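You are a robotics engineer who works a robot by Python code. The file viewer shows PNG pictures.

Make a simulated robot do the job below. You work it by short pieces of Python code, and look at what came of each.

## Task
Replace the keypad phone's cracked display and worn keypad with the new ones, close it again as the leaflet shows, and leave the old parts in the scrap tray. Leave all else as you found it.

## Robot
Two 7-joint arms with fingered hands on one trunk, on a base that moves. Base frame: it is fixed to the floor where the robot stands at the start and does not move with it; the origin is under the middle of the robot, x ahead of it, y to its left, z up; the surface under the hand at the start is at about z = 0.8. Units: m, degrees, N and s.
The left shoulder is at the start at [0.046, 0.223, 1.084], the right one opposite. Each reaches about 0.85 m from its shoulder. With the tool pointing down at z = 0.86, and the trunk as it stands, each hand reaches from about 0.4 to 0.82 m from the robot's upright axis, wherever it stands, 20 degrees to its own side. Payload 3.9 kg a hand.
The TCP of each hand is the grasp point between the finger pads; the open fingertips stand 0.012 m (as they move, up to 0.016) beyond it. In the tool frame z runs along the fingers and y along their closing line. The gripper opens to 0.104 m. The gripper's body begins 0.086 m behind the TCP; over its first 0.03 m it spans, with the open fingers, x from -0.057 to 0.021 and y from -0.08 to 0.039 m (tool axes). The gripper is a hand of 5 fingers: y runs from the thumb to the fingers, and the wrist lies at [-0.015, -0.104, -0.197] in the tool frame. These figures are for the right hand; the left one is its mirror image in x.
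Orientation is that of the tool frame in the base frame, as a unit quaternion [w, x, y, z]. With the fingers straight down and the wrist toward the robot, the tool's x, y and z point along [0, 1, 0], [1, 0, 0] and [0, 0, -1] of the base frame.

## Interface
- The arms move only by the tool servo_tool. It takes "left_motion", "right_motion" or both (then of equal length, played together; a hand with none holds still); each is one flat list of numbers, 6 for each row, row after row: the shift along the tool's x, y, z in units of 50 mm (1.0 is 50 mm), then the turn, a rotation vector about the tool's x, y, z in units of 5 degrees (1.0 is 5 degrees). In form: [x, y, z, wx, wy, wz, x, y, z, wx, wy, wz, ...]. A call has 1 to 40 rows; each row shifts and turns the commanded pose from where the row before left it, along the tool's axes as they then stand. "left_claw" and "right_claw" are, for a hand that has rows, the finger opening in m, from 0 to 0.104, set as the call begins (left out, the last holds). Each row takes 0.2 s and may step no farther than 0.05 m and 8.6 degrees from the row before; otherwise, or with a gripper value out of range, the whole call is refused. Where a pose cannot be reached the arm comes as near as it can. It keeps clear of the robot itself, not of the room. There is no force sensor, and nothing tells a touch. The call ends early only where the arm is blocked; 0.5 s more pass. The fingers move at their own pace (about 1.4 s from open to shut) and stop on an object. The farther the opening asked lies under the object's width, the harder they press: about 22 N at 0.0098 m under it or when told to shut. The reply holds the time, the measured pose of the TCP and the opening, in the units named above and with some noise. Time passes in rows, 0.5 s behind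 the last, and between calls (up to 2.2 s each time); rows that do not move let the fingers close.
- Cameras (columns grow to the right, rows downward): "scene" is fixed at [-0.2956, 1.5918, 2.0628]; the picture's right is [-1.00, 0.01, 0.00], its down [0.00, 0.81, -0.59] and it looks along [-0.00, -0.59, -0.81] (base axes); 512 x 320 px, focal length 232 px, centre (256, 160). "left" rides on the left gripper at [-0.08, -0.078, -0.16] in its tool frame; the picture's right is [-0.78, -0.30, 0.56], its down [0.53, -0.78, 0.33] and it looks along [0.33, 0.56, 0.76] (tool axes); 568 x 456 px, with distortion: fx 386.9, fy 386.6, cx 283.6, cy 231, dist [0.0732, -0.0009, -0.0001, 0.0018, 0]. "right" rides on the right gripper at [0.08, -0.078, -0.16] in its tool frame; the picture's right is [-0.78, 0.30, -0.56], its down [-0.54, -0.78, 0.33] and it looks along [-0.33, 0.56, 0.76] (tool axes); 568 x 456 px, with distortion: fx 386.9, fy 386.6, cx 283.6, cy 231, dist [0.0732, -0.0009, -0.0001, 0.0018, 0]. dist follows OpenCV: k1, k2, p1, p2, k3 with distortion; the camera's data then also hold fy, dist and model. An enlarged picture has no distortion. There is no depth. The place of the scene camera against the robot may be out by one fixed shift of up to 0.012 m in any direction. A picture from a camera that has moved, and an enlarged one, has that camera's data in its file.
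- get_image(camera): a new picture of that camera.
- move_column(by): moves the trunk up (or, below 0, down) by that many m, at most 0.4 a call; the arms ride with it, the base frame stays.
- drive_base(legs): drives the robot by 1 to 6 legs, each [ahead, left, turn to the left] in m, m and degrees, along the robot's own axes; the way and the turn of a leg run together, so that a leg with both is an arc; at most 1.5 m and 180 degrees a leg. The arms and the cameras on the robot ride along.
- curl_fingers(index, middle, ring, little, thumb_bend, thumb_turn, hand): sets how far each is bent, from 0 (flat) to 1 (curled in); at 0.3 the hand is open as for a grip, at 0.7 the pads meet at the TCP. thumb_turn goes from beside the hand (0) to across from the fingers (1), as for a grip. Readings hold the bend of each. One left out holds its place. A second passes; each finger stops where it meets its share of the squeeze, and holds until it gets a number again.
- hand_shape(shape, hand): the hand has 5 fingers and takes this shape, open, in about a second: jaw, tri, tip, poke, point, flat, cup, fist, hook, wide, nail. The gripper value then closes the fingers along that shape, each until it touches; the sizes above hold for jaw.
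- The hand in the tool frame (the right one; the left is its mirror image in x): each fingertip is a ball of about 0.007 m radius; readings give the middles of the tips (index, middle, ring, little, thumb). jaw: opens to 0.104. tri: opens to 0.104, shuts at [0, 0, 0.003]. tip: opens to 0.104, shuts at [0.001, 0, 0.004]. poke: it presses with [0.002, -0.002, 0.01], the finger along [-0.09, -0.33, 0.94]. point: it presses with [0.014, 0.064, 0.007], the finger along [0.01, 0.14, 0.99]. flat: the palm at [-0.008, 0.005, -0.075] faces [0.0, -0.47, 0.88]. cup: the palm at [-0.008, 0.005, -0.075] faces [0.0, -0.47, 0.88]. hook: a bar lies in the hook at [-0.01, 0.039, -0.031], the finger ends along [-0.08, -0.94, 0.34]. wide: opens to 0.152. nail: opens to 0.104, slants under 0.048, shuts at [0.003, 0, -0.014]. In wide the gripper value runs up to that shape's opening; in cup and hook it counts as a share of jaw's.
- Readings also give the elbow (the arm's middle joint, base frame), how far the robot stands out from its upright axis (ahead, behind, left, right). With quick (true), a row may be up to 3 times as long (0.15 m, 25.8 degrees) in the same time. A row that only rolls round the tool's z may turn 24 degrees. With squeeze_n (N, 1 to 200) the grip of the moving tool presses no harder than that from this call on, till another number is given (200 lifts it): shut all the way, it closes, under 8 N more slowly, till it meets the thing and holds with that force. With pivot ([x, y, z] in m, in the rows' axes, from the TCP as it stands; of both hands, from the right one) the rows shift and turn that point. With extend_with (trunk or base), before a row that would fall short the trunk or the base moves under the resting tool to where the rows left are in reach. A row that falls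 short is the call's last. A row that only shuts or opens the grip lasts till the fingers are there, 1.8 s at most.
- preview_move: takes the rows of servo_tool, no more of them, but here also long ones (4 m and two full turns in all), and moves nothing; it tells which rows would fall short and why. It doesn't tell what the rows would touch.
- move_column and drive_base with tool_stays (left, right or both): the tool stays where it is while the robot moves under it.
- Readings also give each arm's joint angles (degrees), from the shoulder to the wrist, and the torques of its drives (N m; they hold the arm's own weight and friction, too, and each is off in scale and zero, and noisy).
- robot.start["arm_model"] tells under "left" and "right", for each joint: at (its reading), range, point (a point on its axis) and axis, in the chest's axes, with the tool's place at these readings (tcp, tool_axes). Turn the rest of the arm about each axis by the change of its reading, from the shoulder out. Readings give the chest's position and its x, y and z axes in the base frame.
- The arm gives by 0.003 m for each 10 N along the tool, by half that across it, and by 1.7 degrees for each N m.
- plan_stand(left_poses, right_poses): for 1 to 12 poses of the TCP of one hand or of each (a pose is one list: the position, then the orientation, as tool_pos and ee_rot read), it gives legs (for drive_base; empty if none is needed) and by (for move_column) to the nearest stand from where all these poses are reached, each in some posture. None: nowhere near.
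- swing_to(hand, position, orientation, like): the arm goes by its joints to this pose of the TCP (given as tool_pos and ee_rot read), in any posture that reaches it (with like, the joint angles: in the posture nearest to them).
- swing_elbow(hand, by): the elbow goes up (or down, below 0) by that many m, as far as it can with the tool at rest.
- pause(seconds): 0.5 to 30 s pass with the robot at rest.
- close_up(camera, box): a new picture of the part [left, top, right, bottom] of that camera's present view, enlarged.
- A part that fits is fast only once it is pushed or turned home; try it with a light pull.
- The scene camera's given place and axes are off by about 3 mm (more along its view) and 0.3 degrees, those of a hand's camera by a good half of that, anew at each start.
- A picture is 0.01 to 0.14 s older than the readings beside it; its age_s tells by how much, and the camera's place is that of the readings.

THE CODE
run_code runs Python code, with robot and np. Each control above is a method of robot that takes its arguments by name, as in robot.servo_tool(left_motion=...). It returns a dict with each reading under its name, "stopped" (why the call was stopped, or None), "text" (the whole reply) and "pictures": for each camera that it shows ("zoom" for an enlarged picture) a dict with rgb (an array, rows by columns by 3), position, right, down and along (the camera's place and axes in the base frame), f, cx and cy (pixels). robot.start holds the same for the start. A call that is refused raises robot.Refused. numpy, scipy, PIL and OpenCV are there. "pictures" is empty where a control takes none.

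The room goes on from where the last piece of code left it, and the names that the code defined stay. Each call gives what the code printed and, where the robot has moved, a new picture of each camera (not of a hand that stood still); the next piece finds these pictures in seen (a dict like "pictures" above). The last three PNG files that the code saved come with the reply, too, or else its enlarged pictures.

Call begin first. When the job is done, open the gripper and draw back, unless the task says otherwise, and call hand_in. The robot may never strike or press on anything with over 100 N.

Request:
begin()

```text
The code runs in /workdir/runs/start0.
clock: 0.0
left_tool_pos: [0.5819, -0.0059, 0.975]
left_ee_rot: [-0.001, 0.707, 0.707, 0.0]
left_finger_gap: 0.1035
left_shape: jaw
left_bend: [0.3, 0.3, 0.3, 0.3, 0.3, 0.97]
left_fingertips: [[-0.0065, 0.0581, 0.0027], [0.0105, 0.0592, 0.0048], [0.0279, 0.0599, 0.0001], [0.0434, 0.0571, -0.0192], [-0.0005, -0.0591, 0.0019]]
left_joint angles: [84.2, 7.4, -54.8, 85.9, 36.8, -103.5, 55.3]
left_joint torques: [21.44, -1.82, 2.01, 1.64, -0.74, 0.4, -0.05]
left_elbow: [0.3681, 0.2498, 1.0203]
right_tool_pos: [0.3394, -0.4313, 1.0181]
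right_ee_rot: [-0.001, 0.707, 0.707, 0.001]
right_finger_gap: 0.1038
right_shape: jaw
right_bend: [0.3, 0.3, 0.3, 0.3, 0.3, 0.97]
right_fingertips: [[0.0064, 0.0575, 0.0035], [-0.0108, 0.059, 0.0048], [-0.0271, 0.0591, 0.0004], [-0.0423, 0.0573, -0.0183], [0.0002, -0.0596, 0.0025]]
right_joint angles: [48.6, 126.7, -33.3, 126.7, 109.6, -48.9, 16.6]
right_joint torques: [1.44, 8.89, 8.21, -3.0, -0.09, 0.87, 0.11]
right_elbow: [-0.0647, -0.4897, 1.2368]
trunk travel left (down, up): [-0.205, 0.187]
robot x, y, heading: [0.0023, -0.0011, -0.0]
stands out: [0.658, 0.413, 0.32, 0.567]
chest position: [0.0064, -0.0025, 1.0884]
chest axes: [[0.992, 0.0002, -0.126], [0.0, 1.0, 0.0019], [0.126, -0.0019, 0.992]]
at 0 s; pictures: scene, right, left
```

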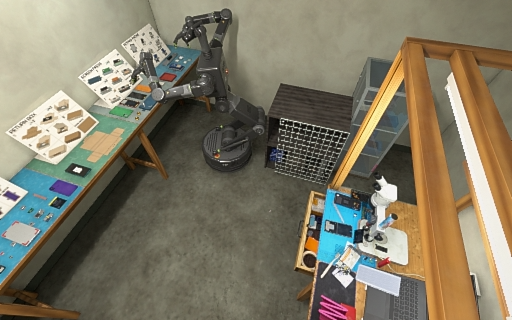

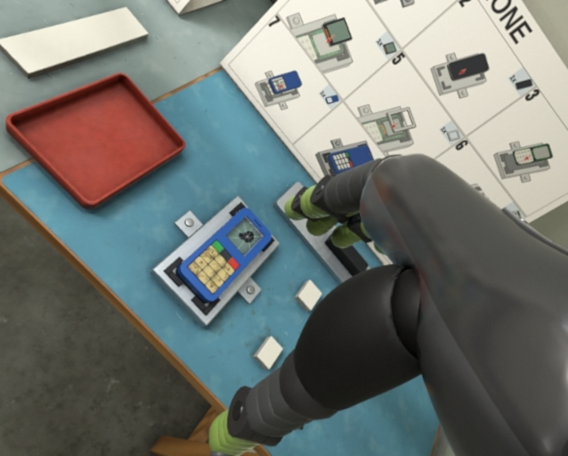

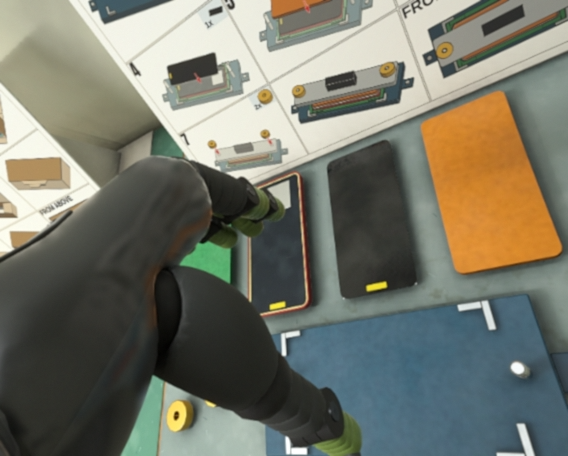

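```python
import numpy as np, cv2
from PIL import Image
print(robot.start.keys())
print(robot.start['arm_model'])
for k,v in robot.start['pictures'].items():
    print(k,{a:b for a,b in v.items() if a!='rgb'})
r=robot.close_up(camera='scene',box=[90,20,220,130])
r=robot.close_up(camera='right',box=[200,0,568,280])
r=robot.close_up(camera='right',box=[130,170,370,380])
print(r['text'])
```

```text
dict_keys(['stopped', 'text', 'clock', 'left_tool_pos', 'left_ee_rot', 'left_finger_gap', 'left_shape', 'left_bend', 'left_fingertips', 'left_joint angles', 'left_joint torques', 'left_elbow', 'right_tool_pos', 'right_ee_rot', 'right_finger_gap', 'right_shape', 'right_bend', 'right_fingertips', 'right_joint angles', 'right_joint torques', 'right_elbow', 'trunk travel left (down, up)', 'robot x, y, heading', 'stands out', 'chest position', 'chest axes', 'pictures', 'arm_model'])
{'left': {'at': [84.2, 7.44, -54.83, 85.9, 36.85, -103.51, 55.34], 'range': [[-66.0, 170.0], [-23.0, 147.0], [-147.0, 147.0], [2.0, 144.0], [-164.0, 164.0], [-115.0, 115.0], [-172.0, 172.0]], 'point': [[0.0392, 0.1556, 0.0002], [0.0392, 0.2251, 0.0001], [0.1361, 0.2378, -0.0097], [0.3657, 0.2512, -0.0213], [0.4077, 0.1777, 0.0297], [0.4556, 0.0136, 0.1439], [0.494, 0.0135, 0.1045]], 'axis': [[-0.0002, -1.0, 0.0019], [0.1003, 0.0019, 0.995], [-0.9866, -0.1291, 0.0997], [-0.0079, -0.5726, -0.8198], [-0.2331, 0.7983, -0.5554], [-0.5895, -0.5702, -0.5721], [-0.6976, 0.0022, 0.7165]], 'slides': [False, False, False, False, False, False, False], 'tcp': [0.584, -0.002, -0.0386], 'tool_axes': [[0.0003, 1.0, -0.0028], [0.992, 0.0001, 0.1259], [0.1259, -0.0028, -0.992]]}, 'right': {'at': [48.62, 126.71, -33.33, 126.73, 109.61, -48.95, 16.65], 'range': [[-66.0, 170.0], [-23.0, 147.0], [-147.0, 147.0], [2.0, 144.0],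 [-164.0, 164.0], [-115.0, 115.0], [-172.0, 172.0]], 'point': [[0.0391, -0.1515, 0.0008], [0.0391, -0.221, 0.001], [-0.0051, -0.2997, 0.0399], [-0.0904, -0.4899, 0.1376], [0.0074, -0.4857, 0.1511], [0.2081, -0.4413, 0.1579], [0.2464, -0.4414, 0.1185]], 'axis': [[-0.0002, -1.0, 0.0019], [-0.6605, -0.0013, -0.7508], [-0.449, -0.8008, 0.3964], [-0.1398, 0.5011, 0.854], [0.9758, 0.216, 0.033], [0.2051, -0.9576, 0.2024], [0.6977, -0.002, -0.7164]], 'slides': [False, False, False, False, False, False, False], 'tcp': [0.3365, -0.4268, -0.0246], 'tool_axes': [[0.0002, 1.0, -0.0027], [0.992, 0.0002, 0.126], [0.126, -0.0027, -0.992]]}}
scene {'position': array([-0.2956,  1.5918,  2.0628]), 'right': array([-1.    ,  0.0051,  0.    ]), 'down': array([ 0.0041,  0.8053, -0.5929]), 'along': array([-0.003 , -0.5929, -0.8053]), 'f': 231.8, 'cx': 256.0, 'cy': 160.0, 'age_s': 0.036}
right {'position': array([ 0.2606, -0.352 ,  1.177 ]), 'right': array([ 0.2962, -0.7763,  0.5564]), 'down': array([-0.7762, -0.5352, -0.3335]), 'along': array([ 0.5566, -0.3331, -0.761 ]), 'f': 386.9, 'cx': 283.6, 'cy': 231.0, 'fy': 386.6, 'dist': array([ 0.0732, -0.0009, -0.0001,  0.0018,  0.    ]), 'model': 'radial', 'age_s': 0.029}
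left {'position': array([ 0.5047, -0.0864,  1.1346]), 'right': array([-0.2966, -0.7762, -0.5564]), 'down': array([-0.7773,  0.5347, -0.3316]), 'along': array([ 0.5549,  0.3341, -0.7619]), 'f': 386.9, 'cx': 283.6, 'cy': 231.0, 'fy': 386.6, 'dist': array([ 0.0732, -0.0009, -0.0001,  0.0018,  0.    ]), 'model': 'radial', 'age_s': 0.043}
2.17 times; it has an f, cx and cy of its own
at 0 s; pictures: 002_zoom.png, 003_zoom.png, 004_zoom.png
```

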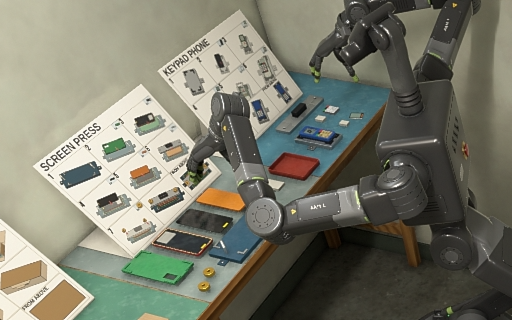

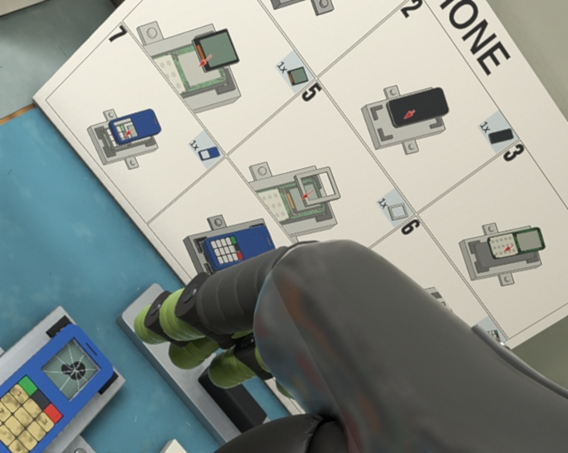

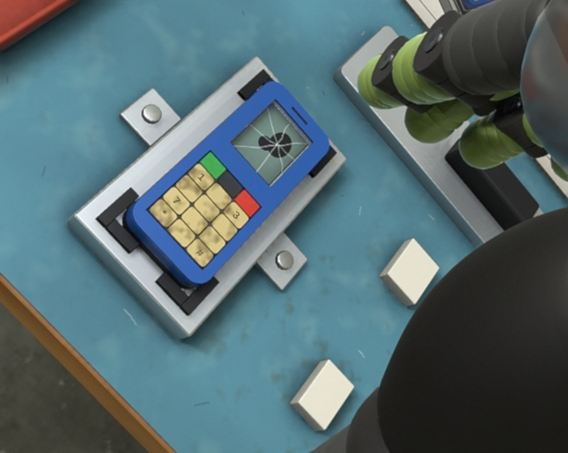

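```python
import time
from scipy.spatial.transform import Rotation as Rot
def q2R(q): return Rot.from_quat([q[1],q[2],q[3],q[0]]).as_matrix()
def R2q(R):
    x,y,z,w=Rot.from_matrix(R).as_quat(); return [w,x,y,z]
def ray(pic,u,v):
    f=pic['f']; fy=pic.get('fy',f)
    if 'dist' in pic and pic['dist'] is not None and np.any(pic['dist']):
        K=np.array([[f,0,pic['cx']],[0,fy,pic['cy']],[0,0,1.]])
        x,y=cv2.undistortPoints(np.array([[[u,v]]],float),K,np.array(pic['dist'],float))[0,0]
    else:
        x,y=(u-pic['cx'])/f,(v-pic['cy'])/fy
    d=np.array(pic['right'])*x+np.array(pic['down'])*y+np.array(pic['along'])
    return np.array(pic['position']),d/np.linalg.norm(d)
def onz(pic,u,v,z):
    o,d=ray(pic,u,v); return o+d*(z-o[2])/d[2]
def proj(pic,P):
    P=np.atleast_2d(P)-np.array(pic['position'])
    c=np.stack([P@pic['right'],P@pic['down'],P@pic['along']],1)
    x,y=c[:,0]/c[:,2],c[:,1]/c[:,2]
    if 'dist' in pic and pic['dist'] is not None and np.any(pic['dist']):
        k1,k2,p1,p2,k3=pic['dist']; r2=x*x+y*y
        s=1+k1*r2+k2*r2*r2+k3*r2**3
        x,y=x*s+2*p1*x*y+p2*(r2+2*x*x), y*s+p1*(r2+2*y*y)+2*p2*x*y
    return np.stack([pic['f']*x+pic['cx'],pic.get('fy',pic['f'])*y+pic['cy']],1)
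def tri(obs):
    A=np.zeros((3,3));b=np.zeros(3)
    for pic,u,v in obs:
        o,d=ray(pic,u,v); M=np.eye(3)-np.outer(d,d); A+=M;b+=M@o
    P=np.linalg.solve(A,b)
    res=[np.linalg.norm(np.cross(P-ray(p,u,v)[0],ray(p,u,v)[1])) for p,u,v in obs]
    return P,res
p0=robot.start['pictures']['right']
for n,(u,v) in dict(phone=(225,255),tray=(95,138),w1=(308,294),w2=(268,351),bar=(290,200),edge=(0,185),edge2=(220,410),leaf=(222,64)).items():
    print(n,onz(p0,u,v,0.8).round(3))
r=robot.close_up(camera='scene',box=[125,20,210,73])
r=robot.close_up(camera='scene',box=[135,40,220,93])
print(r['pictures']['zoom'].keys())
```

```text
phone [ 0.462 -0.46   0.8  ]
tray [ 0.498 -0.286  0.8  ]
w1 [ 0.478 -0.579  0.8  ]
w2 [ 0.391 -0.551  0.8  ]
bar [ 0.585 -0.51   0.8  ]
edge [ 0.408 -0.258  0.8  ]
edge2 [ 0.319 -0.522  0.8  ]
leaf [ 0.709 -0.343  0.8  ]
dict_keys(['position', 'right', 'down', 'along', 'f', 'cx', 'cy', 'age_s', 'rgb'])
at 0 s; pictures: 005_zoom.png, 006_zoom.png
```

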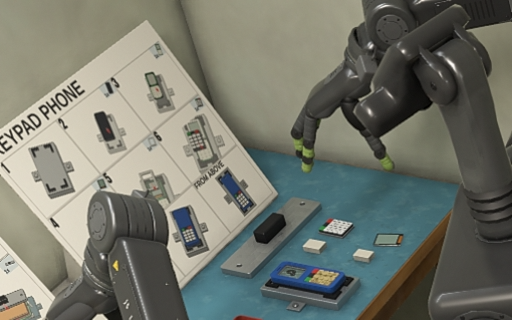

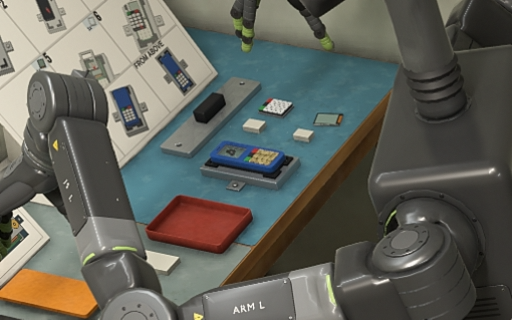

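```python
S={'last':robot.start}
CMD={h:[np.array(robot.start[h+'_tool_pos'],float),q2R(robot.start[h+'_ee_rot'])] for h in('left','right')}
R0=np.array([[0,1,0],[1,0,0],[0,0,-1.]]).T
def Rz(a): return Rot.from_euler('z',a,degrees=True).as_matrix()
def Ry(a): return Rot.from_euler('y',a,degrees=True).as_matrix()
def Rx(a): return Rot.from_euler('x',a,degrees=True).as_matrix()
def meas(h,r=None):
    r=r or S['last']; return np.array(r[h+'_tool_pos'],float),q2R(r[h+'_ee_rot'])
def mkrows(p,R,p1,R1,step=0.04,astep=7,n=None):
    rv=Rot.from_matrix(R.T@R1).as_rotvec()
    if n is None: n=max(1,int(np.ceil(max(np.linalg.norm(p1-p)/step,np.degrees(np.linalg.norm(rv))/astep)-1e-9)))
    rows=[];Rc=R.copy();dR=Rot.from_rotvec(rv/n).as_matrix()
    for i in range(n):
        rows.append(list(Rc.T@(p1-p)/n/0.05)+list(np.degrees(rv/n)/5)); Rc=Rc@dR
    return rows
def status(h,r=None):
    r=r or S['last'];p,R=meas(h,r)
    e=np.degrees(Rot.from_matrix(R@CMD[h][1].T).as_rotvec())
    print(h,'pos',p.round(4),'err mm',((p-CMD[h][0])*1000).round(1),'rot err',e.round(2),'gap',r[h+'_finger_gap'],'stopped',r['stopped'])
def go(h,p1=None,R1=None,claw=None,step=0.04,astep=7,hold=0,quiet=False,n=None,**kw):
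    p,R=CMD[h]
    p1=p.copy() if p1 is None else np.array(p1,float); R1=R.copy() if R1 is None else R1
    rows=mkrows(p,R,p1,R1,step,astep,n)+[[0]*6]*hold
    for i in range(0,len(rows),40):
        a={h+'_motion':[float(x) for rr in rows[i:i+40] for x in rr]}
        if claw is not None and i==0: a[h+'_claw']=float(claw)
        r=robot.servo_tool(**a,**kw); S['last']=r
        if r['stopped']:
            print('STOPPED',r['stopped']); print(r['text'][:600]); CMD[h]=list(meas(h,r)); return r
    CMD[h]=[p1,R1]
    if not quiet: status(h,r)
    return r
def prev(h,p1,R1):
    p,R=CMD[h]; rows=mkrows(p,R,np.array(p1,float),R1,0.04,7)
    if len(rows)>40: rows=mkrows(p,R,np.array(p1,float),R1,n=40)
    r=robot.preview_move(**{h+'_motion':[float(x) for rr in rows for x in rr]}); print(r['text'][:700]); return r
def img(cam): return robot.get_image(camera=cam)['pictures'][cam]
def zoom(cam,box): return robot.close_up(camera=cam,box=[float(b) for b in box])['pictures']['zoom']
def save(pic,name,scale=1):
    a=pic['rgb'] if isinstance(pic,dict) else pic
    im=Image.fromarray(np.asarray(a).astype(np.uint8))
    if scale!=1: im=im.resize((int(im.width*scale),int(im.height*scale)),Image.LANCZOS)
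    im.save(name+'.png')
Rt=Rz(-20)@Ry(-20)@R0
print(Rt)
prev('right',[0.48,-0.57,1.08],Rt)
```

```text
[[ 0.34202014  0.88302222  0.3213938 ]
 [ 0.93969262 -0.3213938  -0.11697778]
 [ 0.          0.34202014 -0.93969262]]
every row is in reach
right fingertips at the last pose, as now bent (base frame): [[0.533, -0.581, 1.099], [0.528, -0.598, 1.099], [0.521, -0.613, 1.102], [0.508, -0.625, 1.12], [0.427, -0.549, 1.06]]
at 0 s; pictures: scene
```

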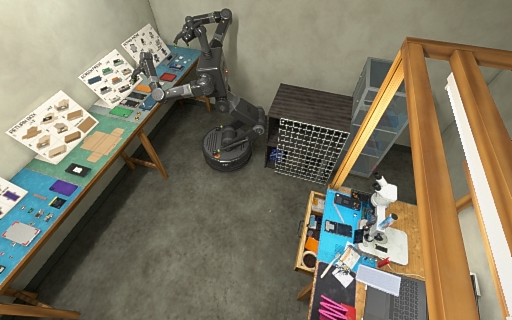

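```python
sc=img('scene'); z=zoom('scene',[150,0,350,180]); save(z,'a',2)
for n,(u,v,zz) in dict(tabcorner=(198,51,0.8),tabback=(170,45,0.8)).items(): print(n,onz(sc,u,v,zz))
print(z['rgb'].shape)
```

```text
tabcorner [ 0.29271914 -0.74157803  0.8       ]
tabback [ 0.60854147 -0.8646542   0.8       ]
(320, 512, 3)
at 0 s; pictures: a.png
```

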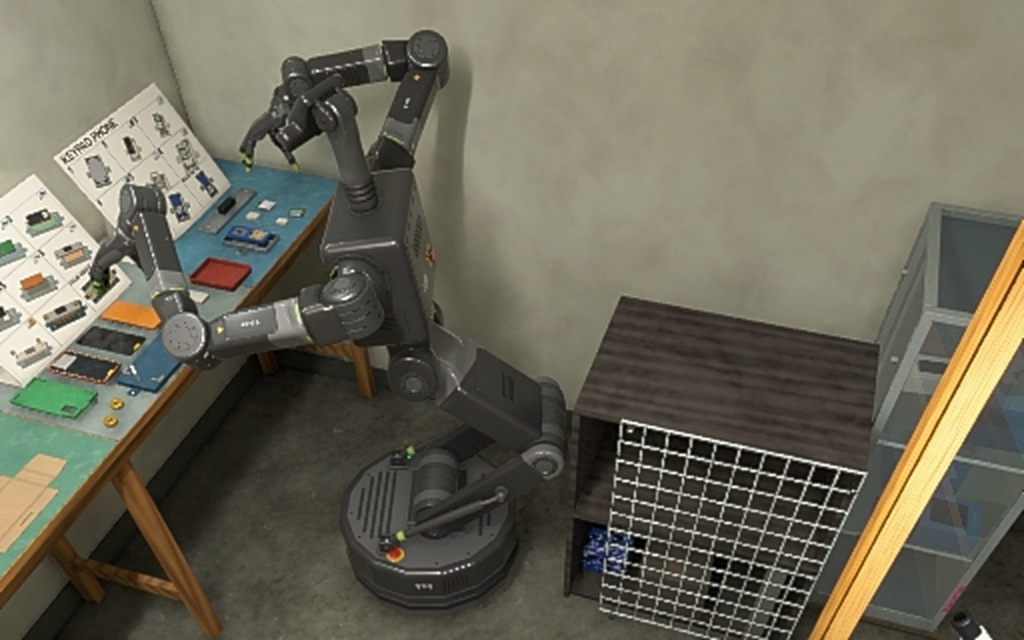

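```python
for n,(u,v,zz) in dict(f1=(300,377,0),f2=(365,393,0),f3=(570,440,0),tc=(338,180,0.8),tb=(220,160,0.8),te=(110,452,0.8),te2=(2,570,0.8),cab=(573,411,0.8),cabf=(567,595,0)).items(): print(n,onz(z,u/2,v/2,zz).round(3))
z2=zoom('scene',[185,85,270,138]); save(z2,'a',2)
```

```text
f1 [ 0.568 -0.825  0.   ]
f2 [ 0.313 -0.735  0.   ]
f3 [-0.435 -0.488  0.   ]
tc [ 0.262 -0.748  0.8  ]
tb [ 0.631 -0.864  0.8  ]
te [0.598 0.349 0.8  ]
te2 [0.71 0.66 0.8 ]
cab [-0.39   0.229  0.8  ]
cabf [-0.405  0.172  0.   ]
at 0 s; pictures: a.png
```

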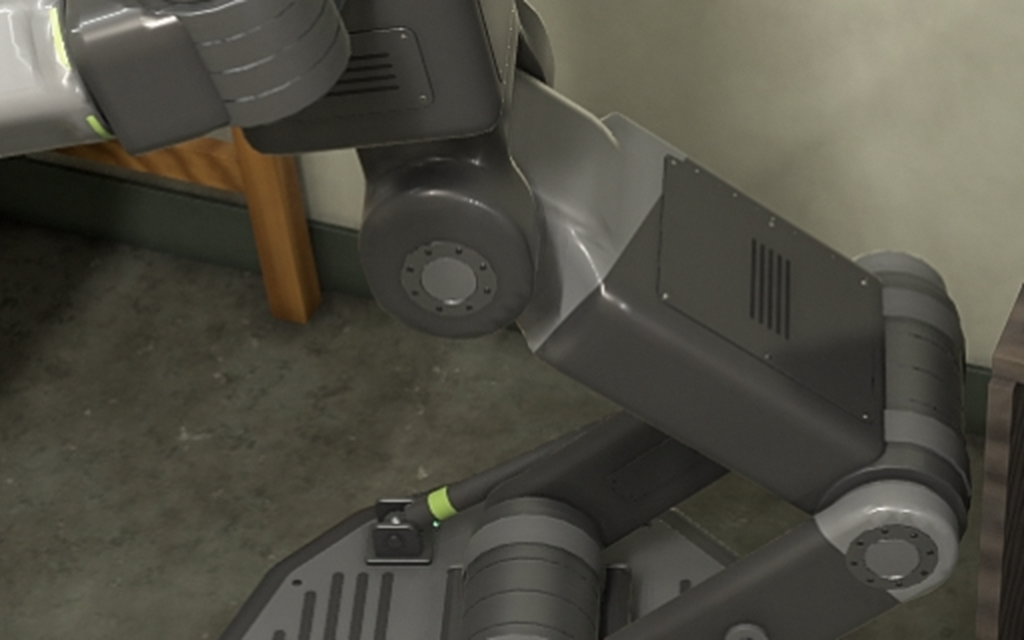

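```python
TH=-18.6
T=Rz(TH)   # bench frame -> base
def B(u,v,z): return T@np.array([u,v,z],float)
def U(p): return T.T@np.array(p,float)
def elb(h='right'): return U(S['last'][h+'_elbow'])
def safe_go(h,p1,R1,nseg=3,vlim=-0.505,**kw):
    p,R=CMD[h]; p1=np.array(p1,float); rv=Rot.from_matrix(R.T@R1).as_rotvec()
    for i in range(1,nseg+1):
        r=go(h,p+(p1-p)*i/nseg,R@Rot.from_rotvec(rv*i/nseg).as_matrix(),quiet=i<nseg,**kw)
        e=elb(h); print('  elbow',e.round(3))
        if r['stopped'] or (h=='right' and e[1]<vlim): print('halt'); break
    return r
r=safe_go('right',B(0.58,-0.30,1.08),T@Ry(-20)@R0,nseg=5)
print(r['right_joint angles'])
```

```text
elbow [ 0.103 -0.485  1.241]
  elbow [ 0.115 -0.479  1.245]
  elbow [ 0.125 -0.474  1.255]
  elbow [ 0.139 -0.469  1.267]
right pos [ 0.4548 -0.4686  1.08  ] err mm [0.8 0.7 0. ] rot err [ 0.05 -0.05  0.02] gap 0.1038 stopped None
  elbow [ 0.152 -0.466  1.268]
[27.9, 126.4, -15.6, 119.8, 76.2, -39.2, 60.3]
at 4 s; pictures: scene, right
```

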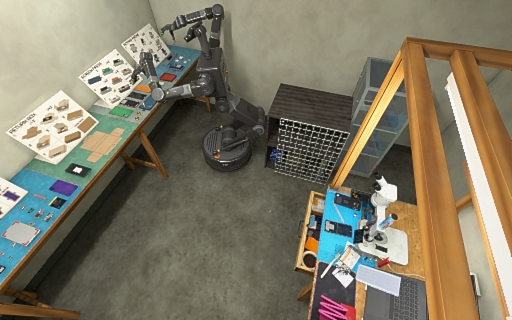

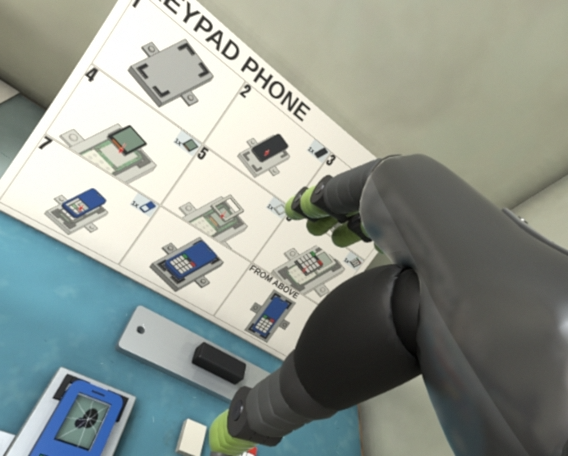

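```python
a=zoom('right',[50,100,210,200]); save(a,'a',1.6)
b=zoom('right',[170,170,300,260]); save(b,'b',1.6)
c=zoom('right',[265,225,375,310]); save(c,'c',1.6)
```

```text
at 4 s; pictures: a.png, b.png, c.png
```

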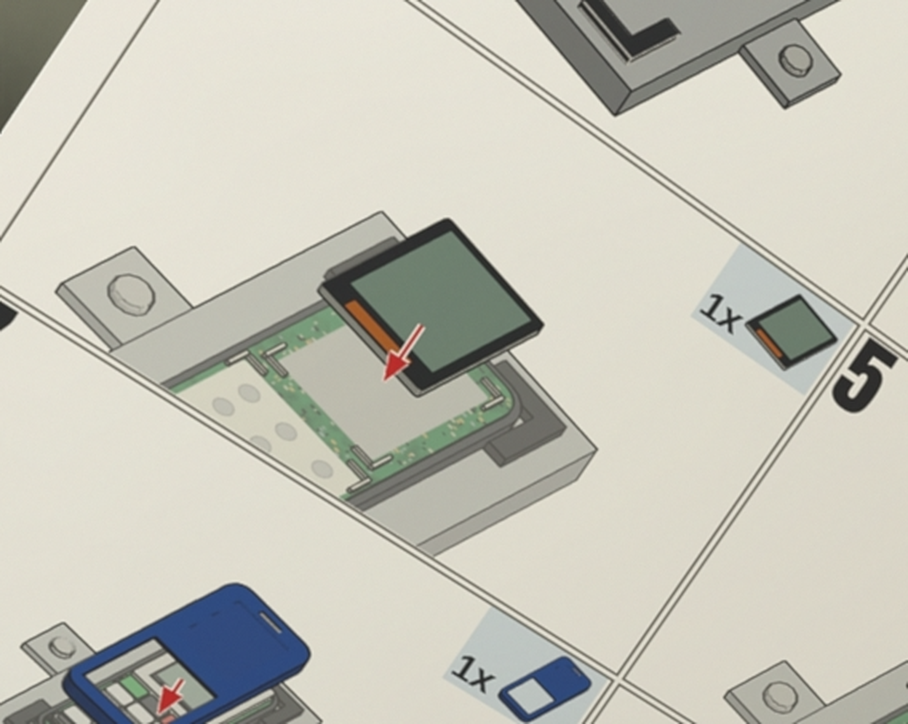

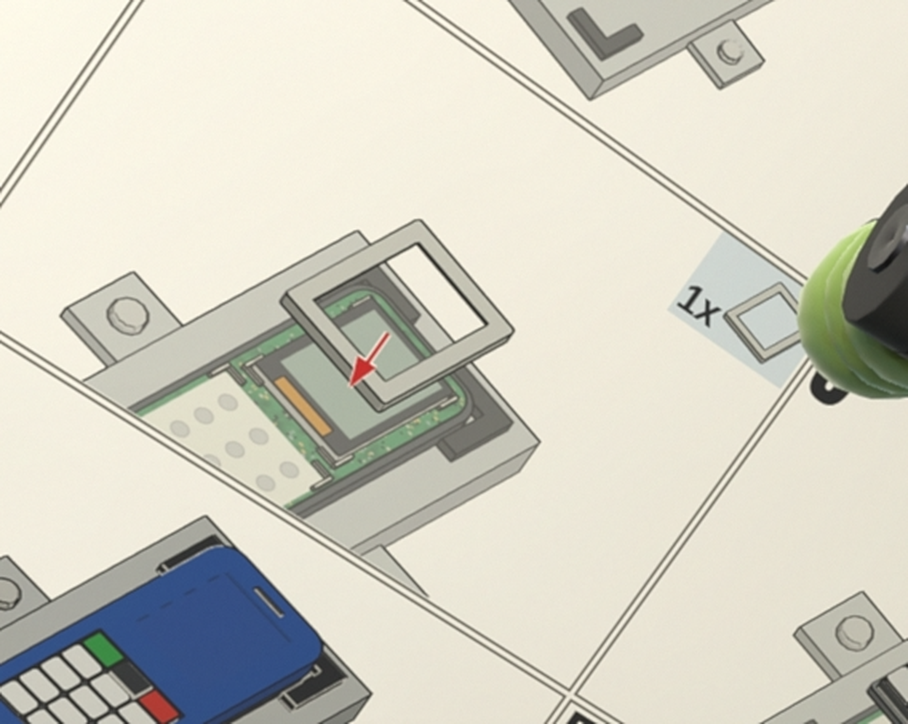

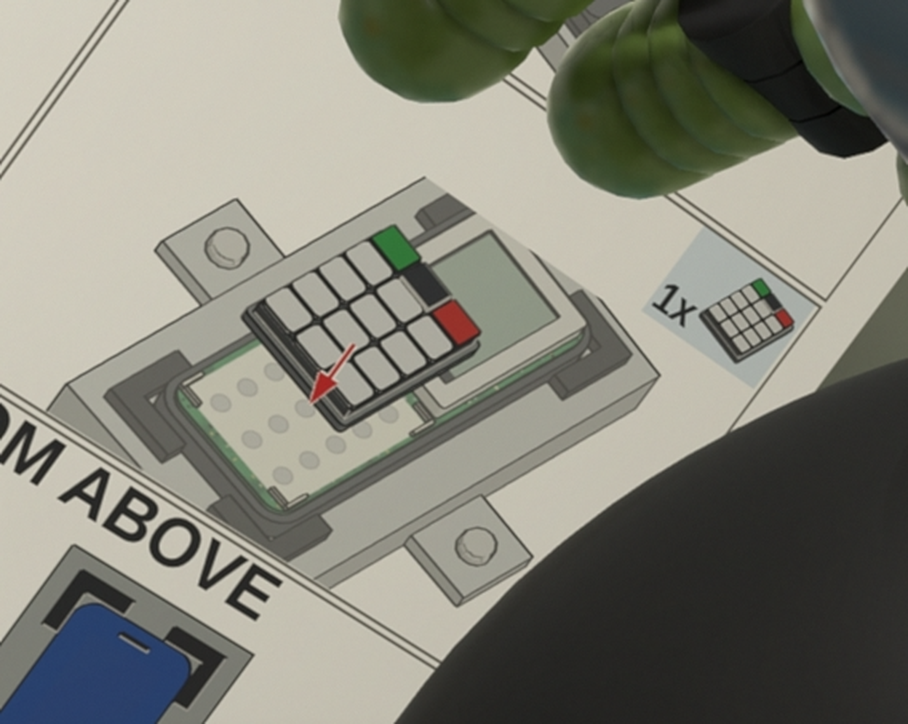

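```python
a=zoom('right',[35,165,165,250]); save(a,'a',1.6)
b=zoom('right',[135,220,240,305]); save(b,'b',1.6)
c=zoom('right',[220,260,320,350]); save(c,'c',1.6)
```

```text
at 4 s; pictures: a.png, b.png, c.png
```

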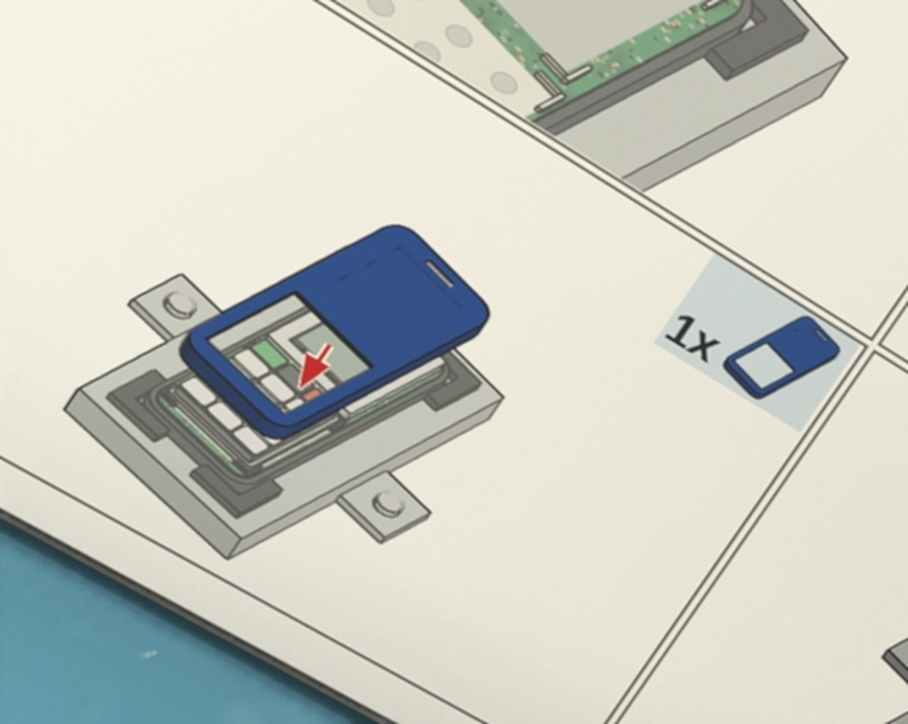

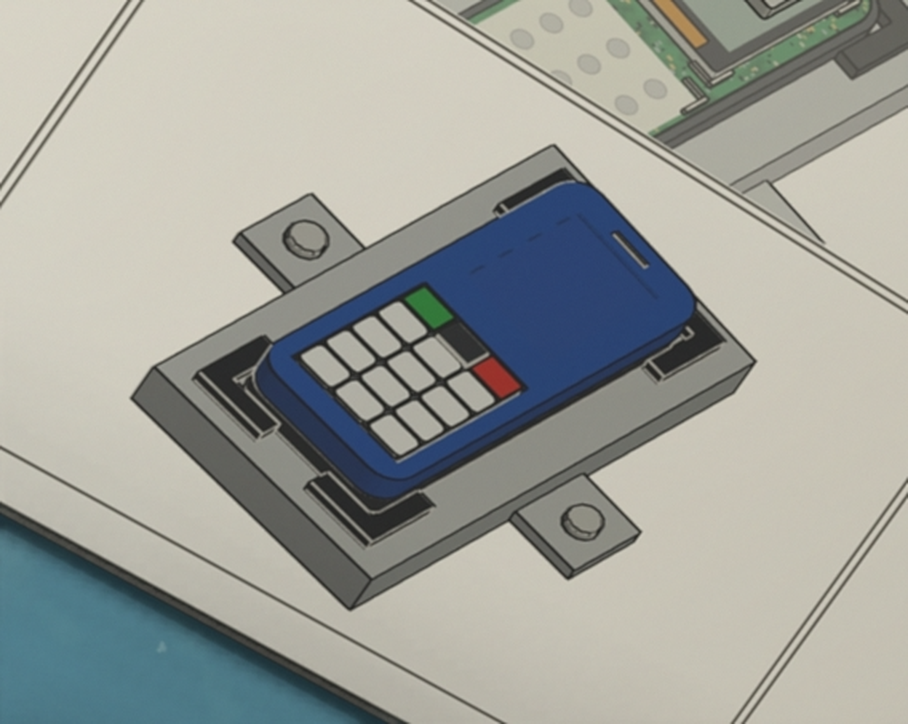

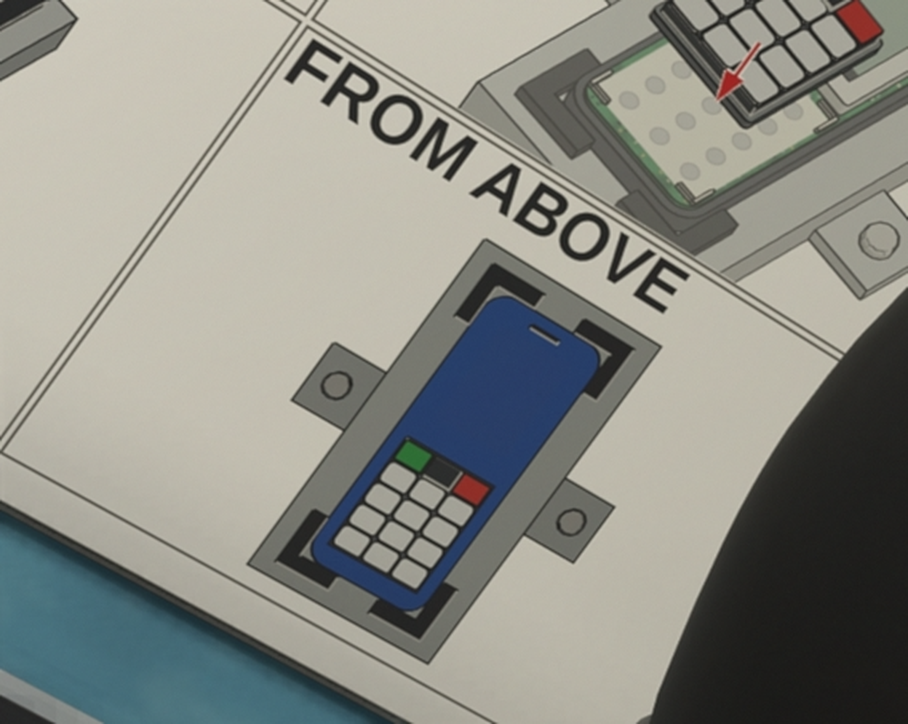

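```python
pic=img('right'); p,R=meas('right')
CAMR=R.T@np.stack([pic['right'],pic['down'],pic['along']],1); CAMP=R.T@(pic['position']-p)
print(CAMR,CAMP)
def lookpose(target,R,dist,px=(170,270)):
    d=CAMR@np.array([(px[0]-283.6)/386.9,(px[1]-231)/386.6,1]); d/=np.linalg.norm(d)
    return np.array(target)-R@d*dist-R@CAMP
Rt=T@Rz(-25)@Ry(10)@R0
pt=lookpose(B(0.58,-0.40,0.8),Rt,0.36); print(U(pt))
prev('right',pt,Rt)
r=safe_go('right',pt,Rt,nseg=5)
print(r['right_joint angles'])
```

```text
[[-0.77527827 -0.53648366 -0.33334896]
 [ 0.29739797 -0.77567852  0.55665384]
 [-0.55725021  0.33252137  0.76089912]] [ 0.08171577 -0.07866489 -0.15962355]
[ 0.54560909 -0.41349217  0.97688037]
every row is in reach
right fingertips at the last pose, as now bent (base frame): [[0.429, -0.599, 0.966], [0.418, -0.612, 0.965], [0.407, -0.625, 0.969], [0.397, -0.637, 0.988], [0.342, -0.524, 0.987]]
  elbow [ 0.154 -0.461  1.269]
  elbow [ 0.159 -0.464  1.272]
  elbow [ 0.165 -0.462  1.269]
  elbow [ 0.176 -0.465  1.268]
right pos [ 0.3834 -0.5641  0.9787] err mm [-1.8  1.8  1.8] rot err [0.18 0.15 0.09] gap 0.1038 stopped None
  elbow [ 0.185 -0.465  1.259]
[19.1, 123.9, -23.5, 103.1, 99.9, -56.5, 50.7]
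at 9 s; pictures: scene, right
```

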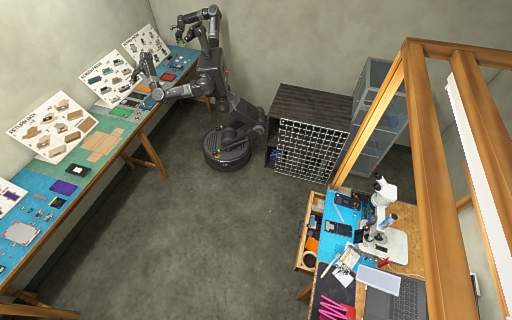

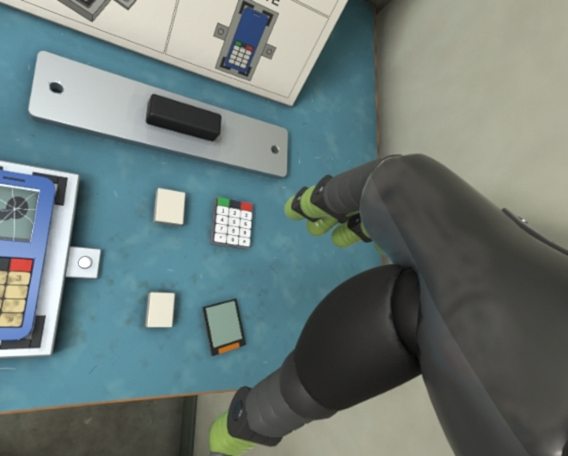

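```python
V1={}
V1['full']=img('right')
V1['kp']=zoom('right',[140,165,270,269]); save(V1['kp'],'a',2)
V1['dp']=zoom('right',[135,265,265,369]); save(V1['dp'],'b',2)
V1['ph']=zoom('right',[0,150,140,370]); save(V1['ph'],'c',2)
```

```text
at 9 s; pictures: a.png, b.png, c.png
```

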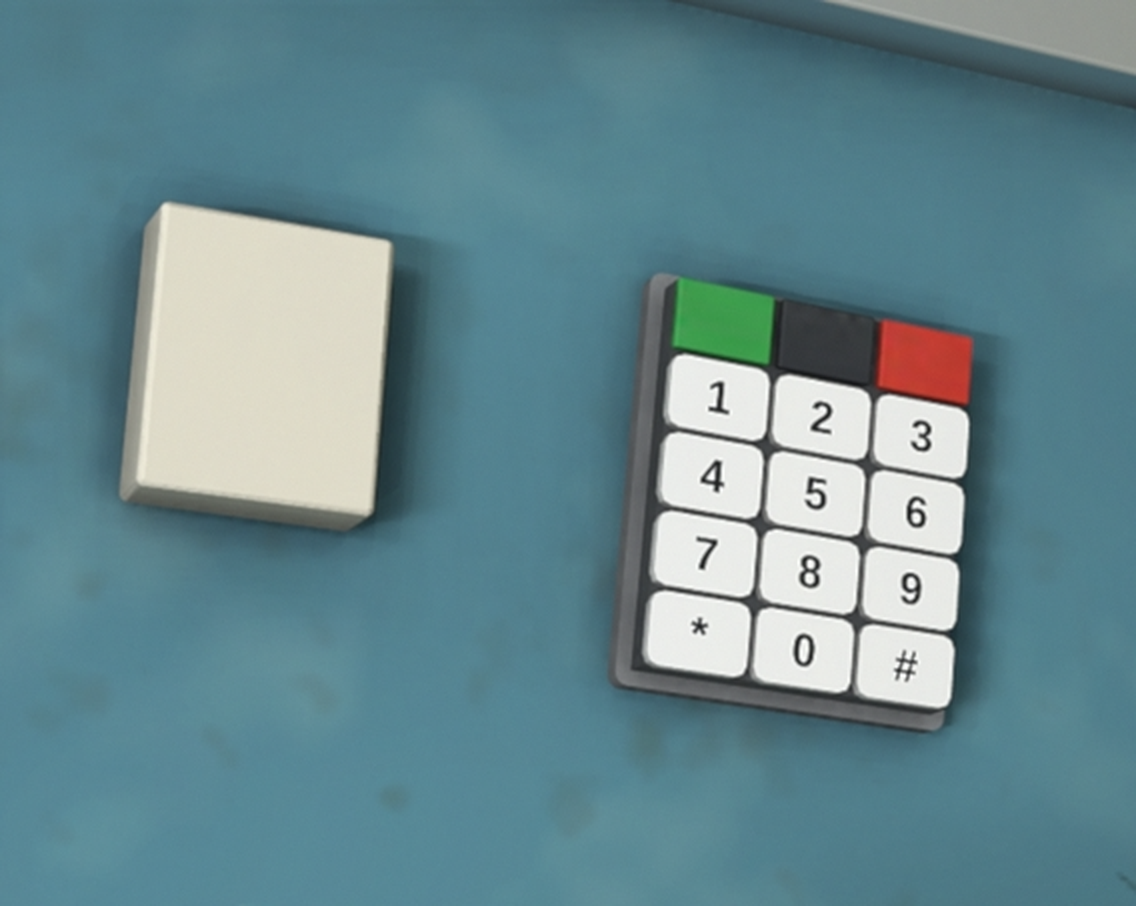

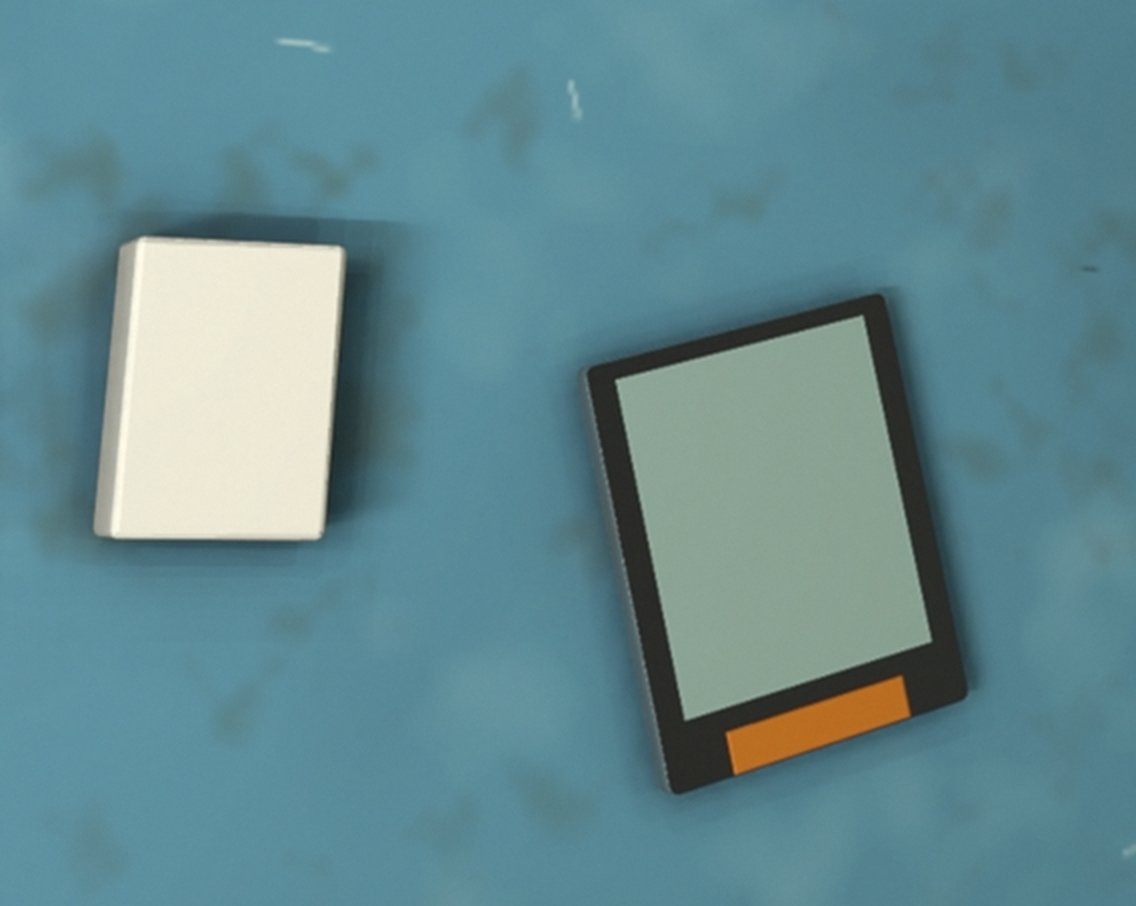

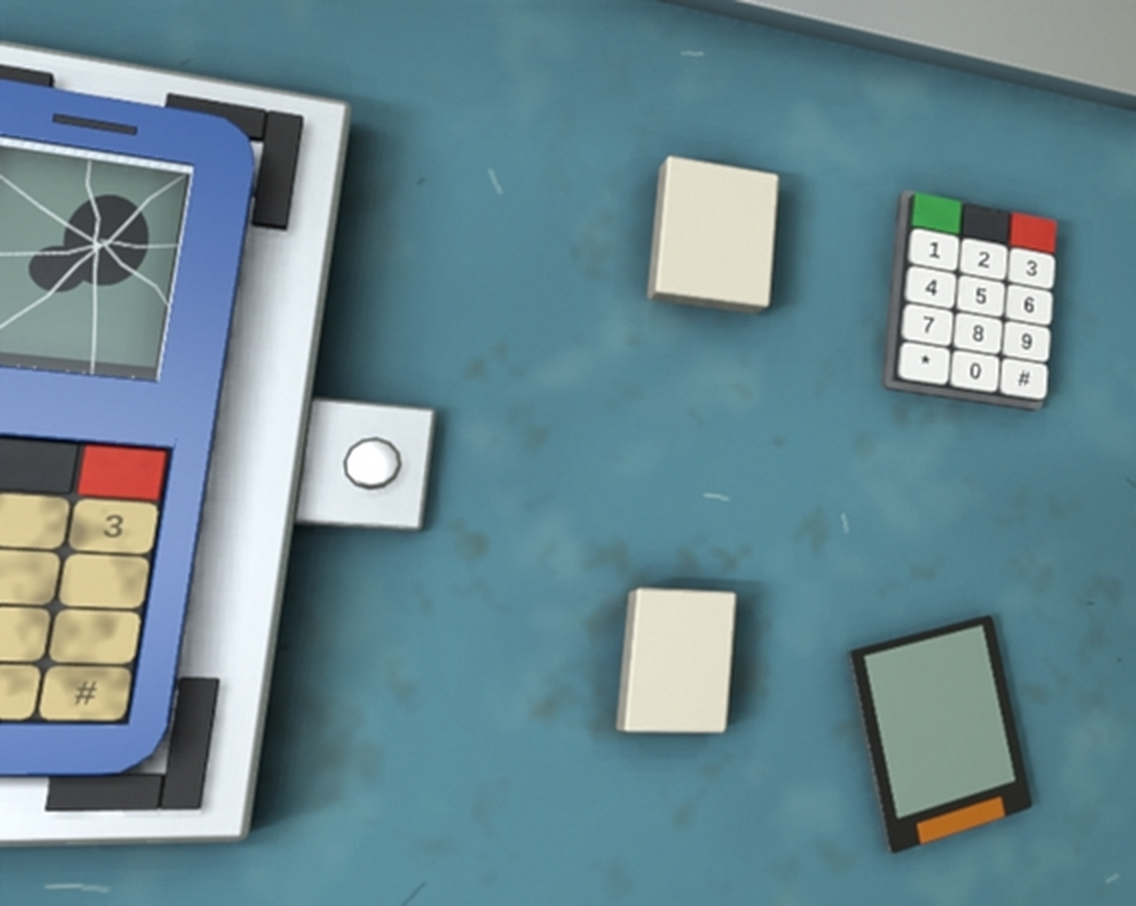

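```python
for i in range(6):
    r=robot.get_image(camera='right'); pc=r['pictures']['right']
    print(pc['position'],pc['along'],r.get('right_tool_pos'),r.get('right_ee_rot'))
print(r['text'])
print({k:v for k,v in V1['kp'].items() if k!='rgb'})
print({k:v for k,v in V1['full'].items() if k!='rgb'})
for i in range(4):
    r=robot.pause(seconds=0.5); print(r['right_tool_pos'],r['right_ee_rot'],r['right_joint angles'],r['right_joint torques'],r['chest position'],r['right_fingertips'][0])
```

```text
[ 0.4031 -0.4721  1.1494] [ 0.0681 -0.5249 -0.8484] None None
[ 0.4031 -0.4721  1.1494] [ 0.0681 -0.5249 -0.8484] None None
[ 0.4031 -0.4721  1.1494] [ 0.0681 -0.5249 -0.8484] None None
[ 0.4031 -0.4721  1.1494] [ 0.0681 -0.5249 -0.8484] None None
[ 0.4031 -0.4721  1.1494] [ 0.0681 -0.5249 -0.8484] None None
[ 0.4031 -0.4721  1.1494] [ 0.0681 -0.5249 -0.8484] None None
taken
{'position': array([ 0.4031, -0.4721,  1.1494]), 'right': array([-0.2517, -0.8319,  0.4946]), 'down': array([-0.9654,  0.1798, -0.1887]), 'along': array([ 0.0681, -0.5249, -0.8484]), 'f': 1686.8, 'cx': 624.0, 'cy': 287.2, 'age_s': 0.055}
{'position': array([ 0.4031, -0.4721,  1.1494]), 'right': array([-0.2517, -0.8319,  0.4946]), 'down': array([-0.9654,  0.1798, -0.1887]), 'along': array([ 0.0681, -0.5249, -0.8484]), 'f': 386.9, 'cx': 283.6, 'cy': 231.0, 'fy': 386.6, 'dist': array([ 0.0732, -0.0009, -0.0001,  0.0018,  0.    ]), 'model': 'radial', 'age_s': 0.055}
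[0.3834, -0.5641, 0.9791] [-0.081, 0.915, 0.393, -0.036] [19.0, 123.9, -23.5, 103.0, 99.9, -56.5, 50.6] [4.56, 13.41, 8.35, -3.01, -0.32, 0.43, 0.14] [0.0075, -0.0031, 1.0893] [0.0064, 0.0575, 0.0035]
[0.3833, -0.564, 0.9792] [-0.081, 0.915, 0.394, -0.036] [19.1, 123.9, -23.5, 103.0, 99.9, -56.5, 50.6] [4.53, 13.39, 8.62, -3.05, -0.28, 0.41, 0.1] [0.0074, -0.0031, 1.0893] [0.0064, 0.0575, 0.0035]
[0.3816, -0.5637, 0.9794] [-0.081, 0.915, 0.394, -0.036] [19.1, 123.9, -23.5, 103.0, 99.9, -56.5, 50.6] [4.52, 13.0, 8.41, -2.94, -0.3, 0.4, 0.09] [0.0074, -0.0031, 1.0893] [0.0064, 0.0575, 0.0035]
[0.3816, -0.5637, 0.9794] [-0.081, 0.915, 0.394, -0.036] [19.1, 123.9, -23.5, 103.0, 99.9, -56.5, 50.6] [4.42, 12.99, 8.52, -3.09, -0.28, 0.43, 0.11] [0.0074, -0.0031, 1.0893] [0.0064, 0.0575, 0.0035]
at 11 s; pictures: scene
```

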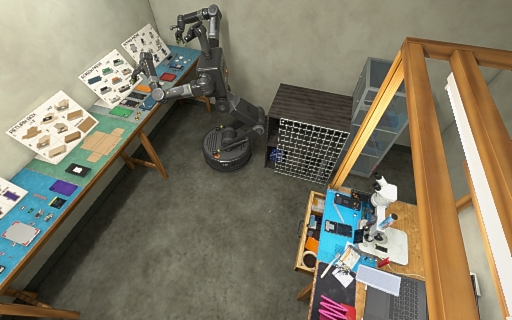

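```python
def gray(p): return cv2.cvtColor(np.asarray(p['rgb']).astype(np.uint8),cv2.COLOR_RGB2GRAY).astype(np.float32)
ref=gray(V1['kp'])
for i in range(10):
    r=robot.pause(seconds=0.7); zz=zoom('right',[140,165,270,269])
    s,_=cv2.phaseCorrelate(ref,gray(zz))
    print(r['clock'],r['right_tool_pos'],zz['position'],zz['along'],np.round(s,2),r['robot x, y, heading'],r['chest position'])
save(zz,'a',0.3)
```

```text
11.6 [0.3816, -0.5637, 0.9793] [ 0.4031 -0.4717  1.1498] [ 0.0683 -0.526  -0.8477] [ 1.42 -3.19] [0.0023, -0.0011, -0.0] [0.0074, -0.0031, 1.0893]
12.3 [0.3816, -0.5637, 0.9793] [ 0.4031 -0.4717  1.1498] [ 0.0683 -0.526  -0.8477] [ 1.45 -3.2 ] [0.0023, -0.0011, -0.0] [0.0074, -0.0031, 1.0893]
13.0 [0.3816, -0.5637, 0.9794] [ 0.4031 -0.4717  1.1498] [ 0.0683 -0.5261 -0.8477] [ 1.33 -3.15] [0.0023, -0.0011, -0.0] [0.0074, -0.0031, 1.0893]
13.7 [0.3816, -0.5637, 0.9793] [ 0.4031 -0.4717  1.1498] [ 0.0683 -0.526  -0.8477] [ 1.37 -3.19] [0.0023, -0.0011, -0.0] [0.0074, -0.0031, 1.0893]
14.4 [0.3816, -0.5637, 0.9793] [ 0.4031 -0.4717  1.1498] [ 0.0683 -0.526  -0.8477] [ 1.4 -3.2] [0.0023, -0.0011, -0.0] [0.0074, -0.0031, 1.0893]
15.1 [0.3816, -0.5637, 0.9794] [ 0.4031 -0.4717  1.1498] [ 0.0683 -0.526  -0.8477] [ 1.39 -3.17] [0.0023, -0.0011, -0.0] [0.0074, -0.0031, 1.0893]
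15.8 [0.3816, -0.5637, 0.9793] [ 0.4031 -0.4717  1.1498] [ 0.0683 -0.526  -0.8477] [ 1.38 -3.21] [0.0023, -0.0011, -0.0] [0.0074, -0.0031, 1.0893]
16.5 [0.3816, -0.5637, 0.9793] [ 0.4031 -0.4717  1.1498] [ 0.0683 -0.526  -0.8477] [ 1.41 -3.21] [0.0023, -0.0011, -0.0] [0.0074, -0.0031, 1.0893]
17.2 [0.3816, -0.5637, 0.9794] [ 0.4031 -0.4717  1.1498] [ 0.0683 -0.526  -0.8477] [ 1.35 -3.17] [0.0023, -0.0011, -0.0] [0.0074, -0.0031, 1.0893]
17.9 [0.3816, -0.5637, 0.9794] [ 0.4031 -0.4717  1.1498] [ 0.0683 -0.526  -0.8477] [ 1.36 -3.17] [0.0023, -0.0011, -0.0] [0.0074, -0.0031, 1.0893]
at 18 s; pictures: scene, a.png
```

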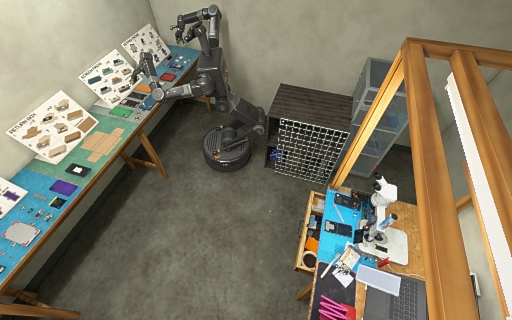

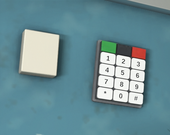

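```python
import pickle
def hires(box=(0,60,380,456),m=3.0,cam='right'):
    # stitched pinhole picture; box in (about) raw pixels
    f=386.9*m; x0,y0,x1,y1=box
    W,H=int((x1-x0)*m),int((y1-y0)*m); cx=(283.6-x0)*m; cy=(231-y0)*m
    tw,th=568/m,456/m
    nx=max(1,int(np.ceil((x1-x0-0.12*tw)/(tw*0.85)))); ny=max(1,int(np.ceil((y1-y0-0.12*th)/(th*0.85))))
    acc=np.zeros((H,W,3),np.float32); wt=np.zeros((H,W),np.float32)
    xs=np.linspace(x0,x1-tw,nx) if nx>1 else [(x0+x1-tw)/2]; ys=np.linspace(y0,y1-th,ny) if ny>1 else [(y0+y1-th)/2]
    for ty in ys:
        for tx in xs:
            tx=min(max(tx,0),568-tw); ty=min(max(ty,0),456-th)
            z=zoom(cam,[tx,ty,tx+tw,ty+th]); s=f/z['f']
            M=np.array([[s,0,cx-s*z['cx']],[0,s,cy-s*z['cy']]])
            a=np.asarray(z['rgb']).astype(np.float32); h,w=a.shape[:2]
            ww=np.minimum(np.minimum(np.arange(h)+1,h-np.arange(h))[:,None],np.minimum(np.arange(w)+1,w-np.arange(w))[None,:]).astype(np.float32)
            ww=np.minimum(ww,40)**2
            im=cv2.warpAffine(a,M,(W,H),flags=cv2.INTER_CUBIC,borderMode=cv2.BORDER_REPLICATE); w2=cv2.warpAffine(ww,M,(W,H))
            acc+=im*w2[...,None]; wt+=w2
    out=dict(z); out.update(rgb=np.clip(acc/np.maximum(wt,1e-6)[...,None],0,255).astype(np.uint8),f=f,cx=cx,cy=cy,mask=wt>0.5)
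    out['tool']=meas(cam); out['cmd']=[CMD[cam][0].copy(),CMD[cam][1].copy()]; out['tips']=np.array(S['last'][cam+'_fingertips'])
    return out
S['last']=robot.pause(seconds=0.5)
t=time.time(); VIEWS=[hires()]; print(time.time()-t); save(VIEWS[0],'a')
```

```text
11.36905813217163
at 18 s; pictures: scene, a.png
```

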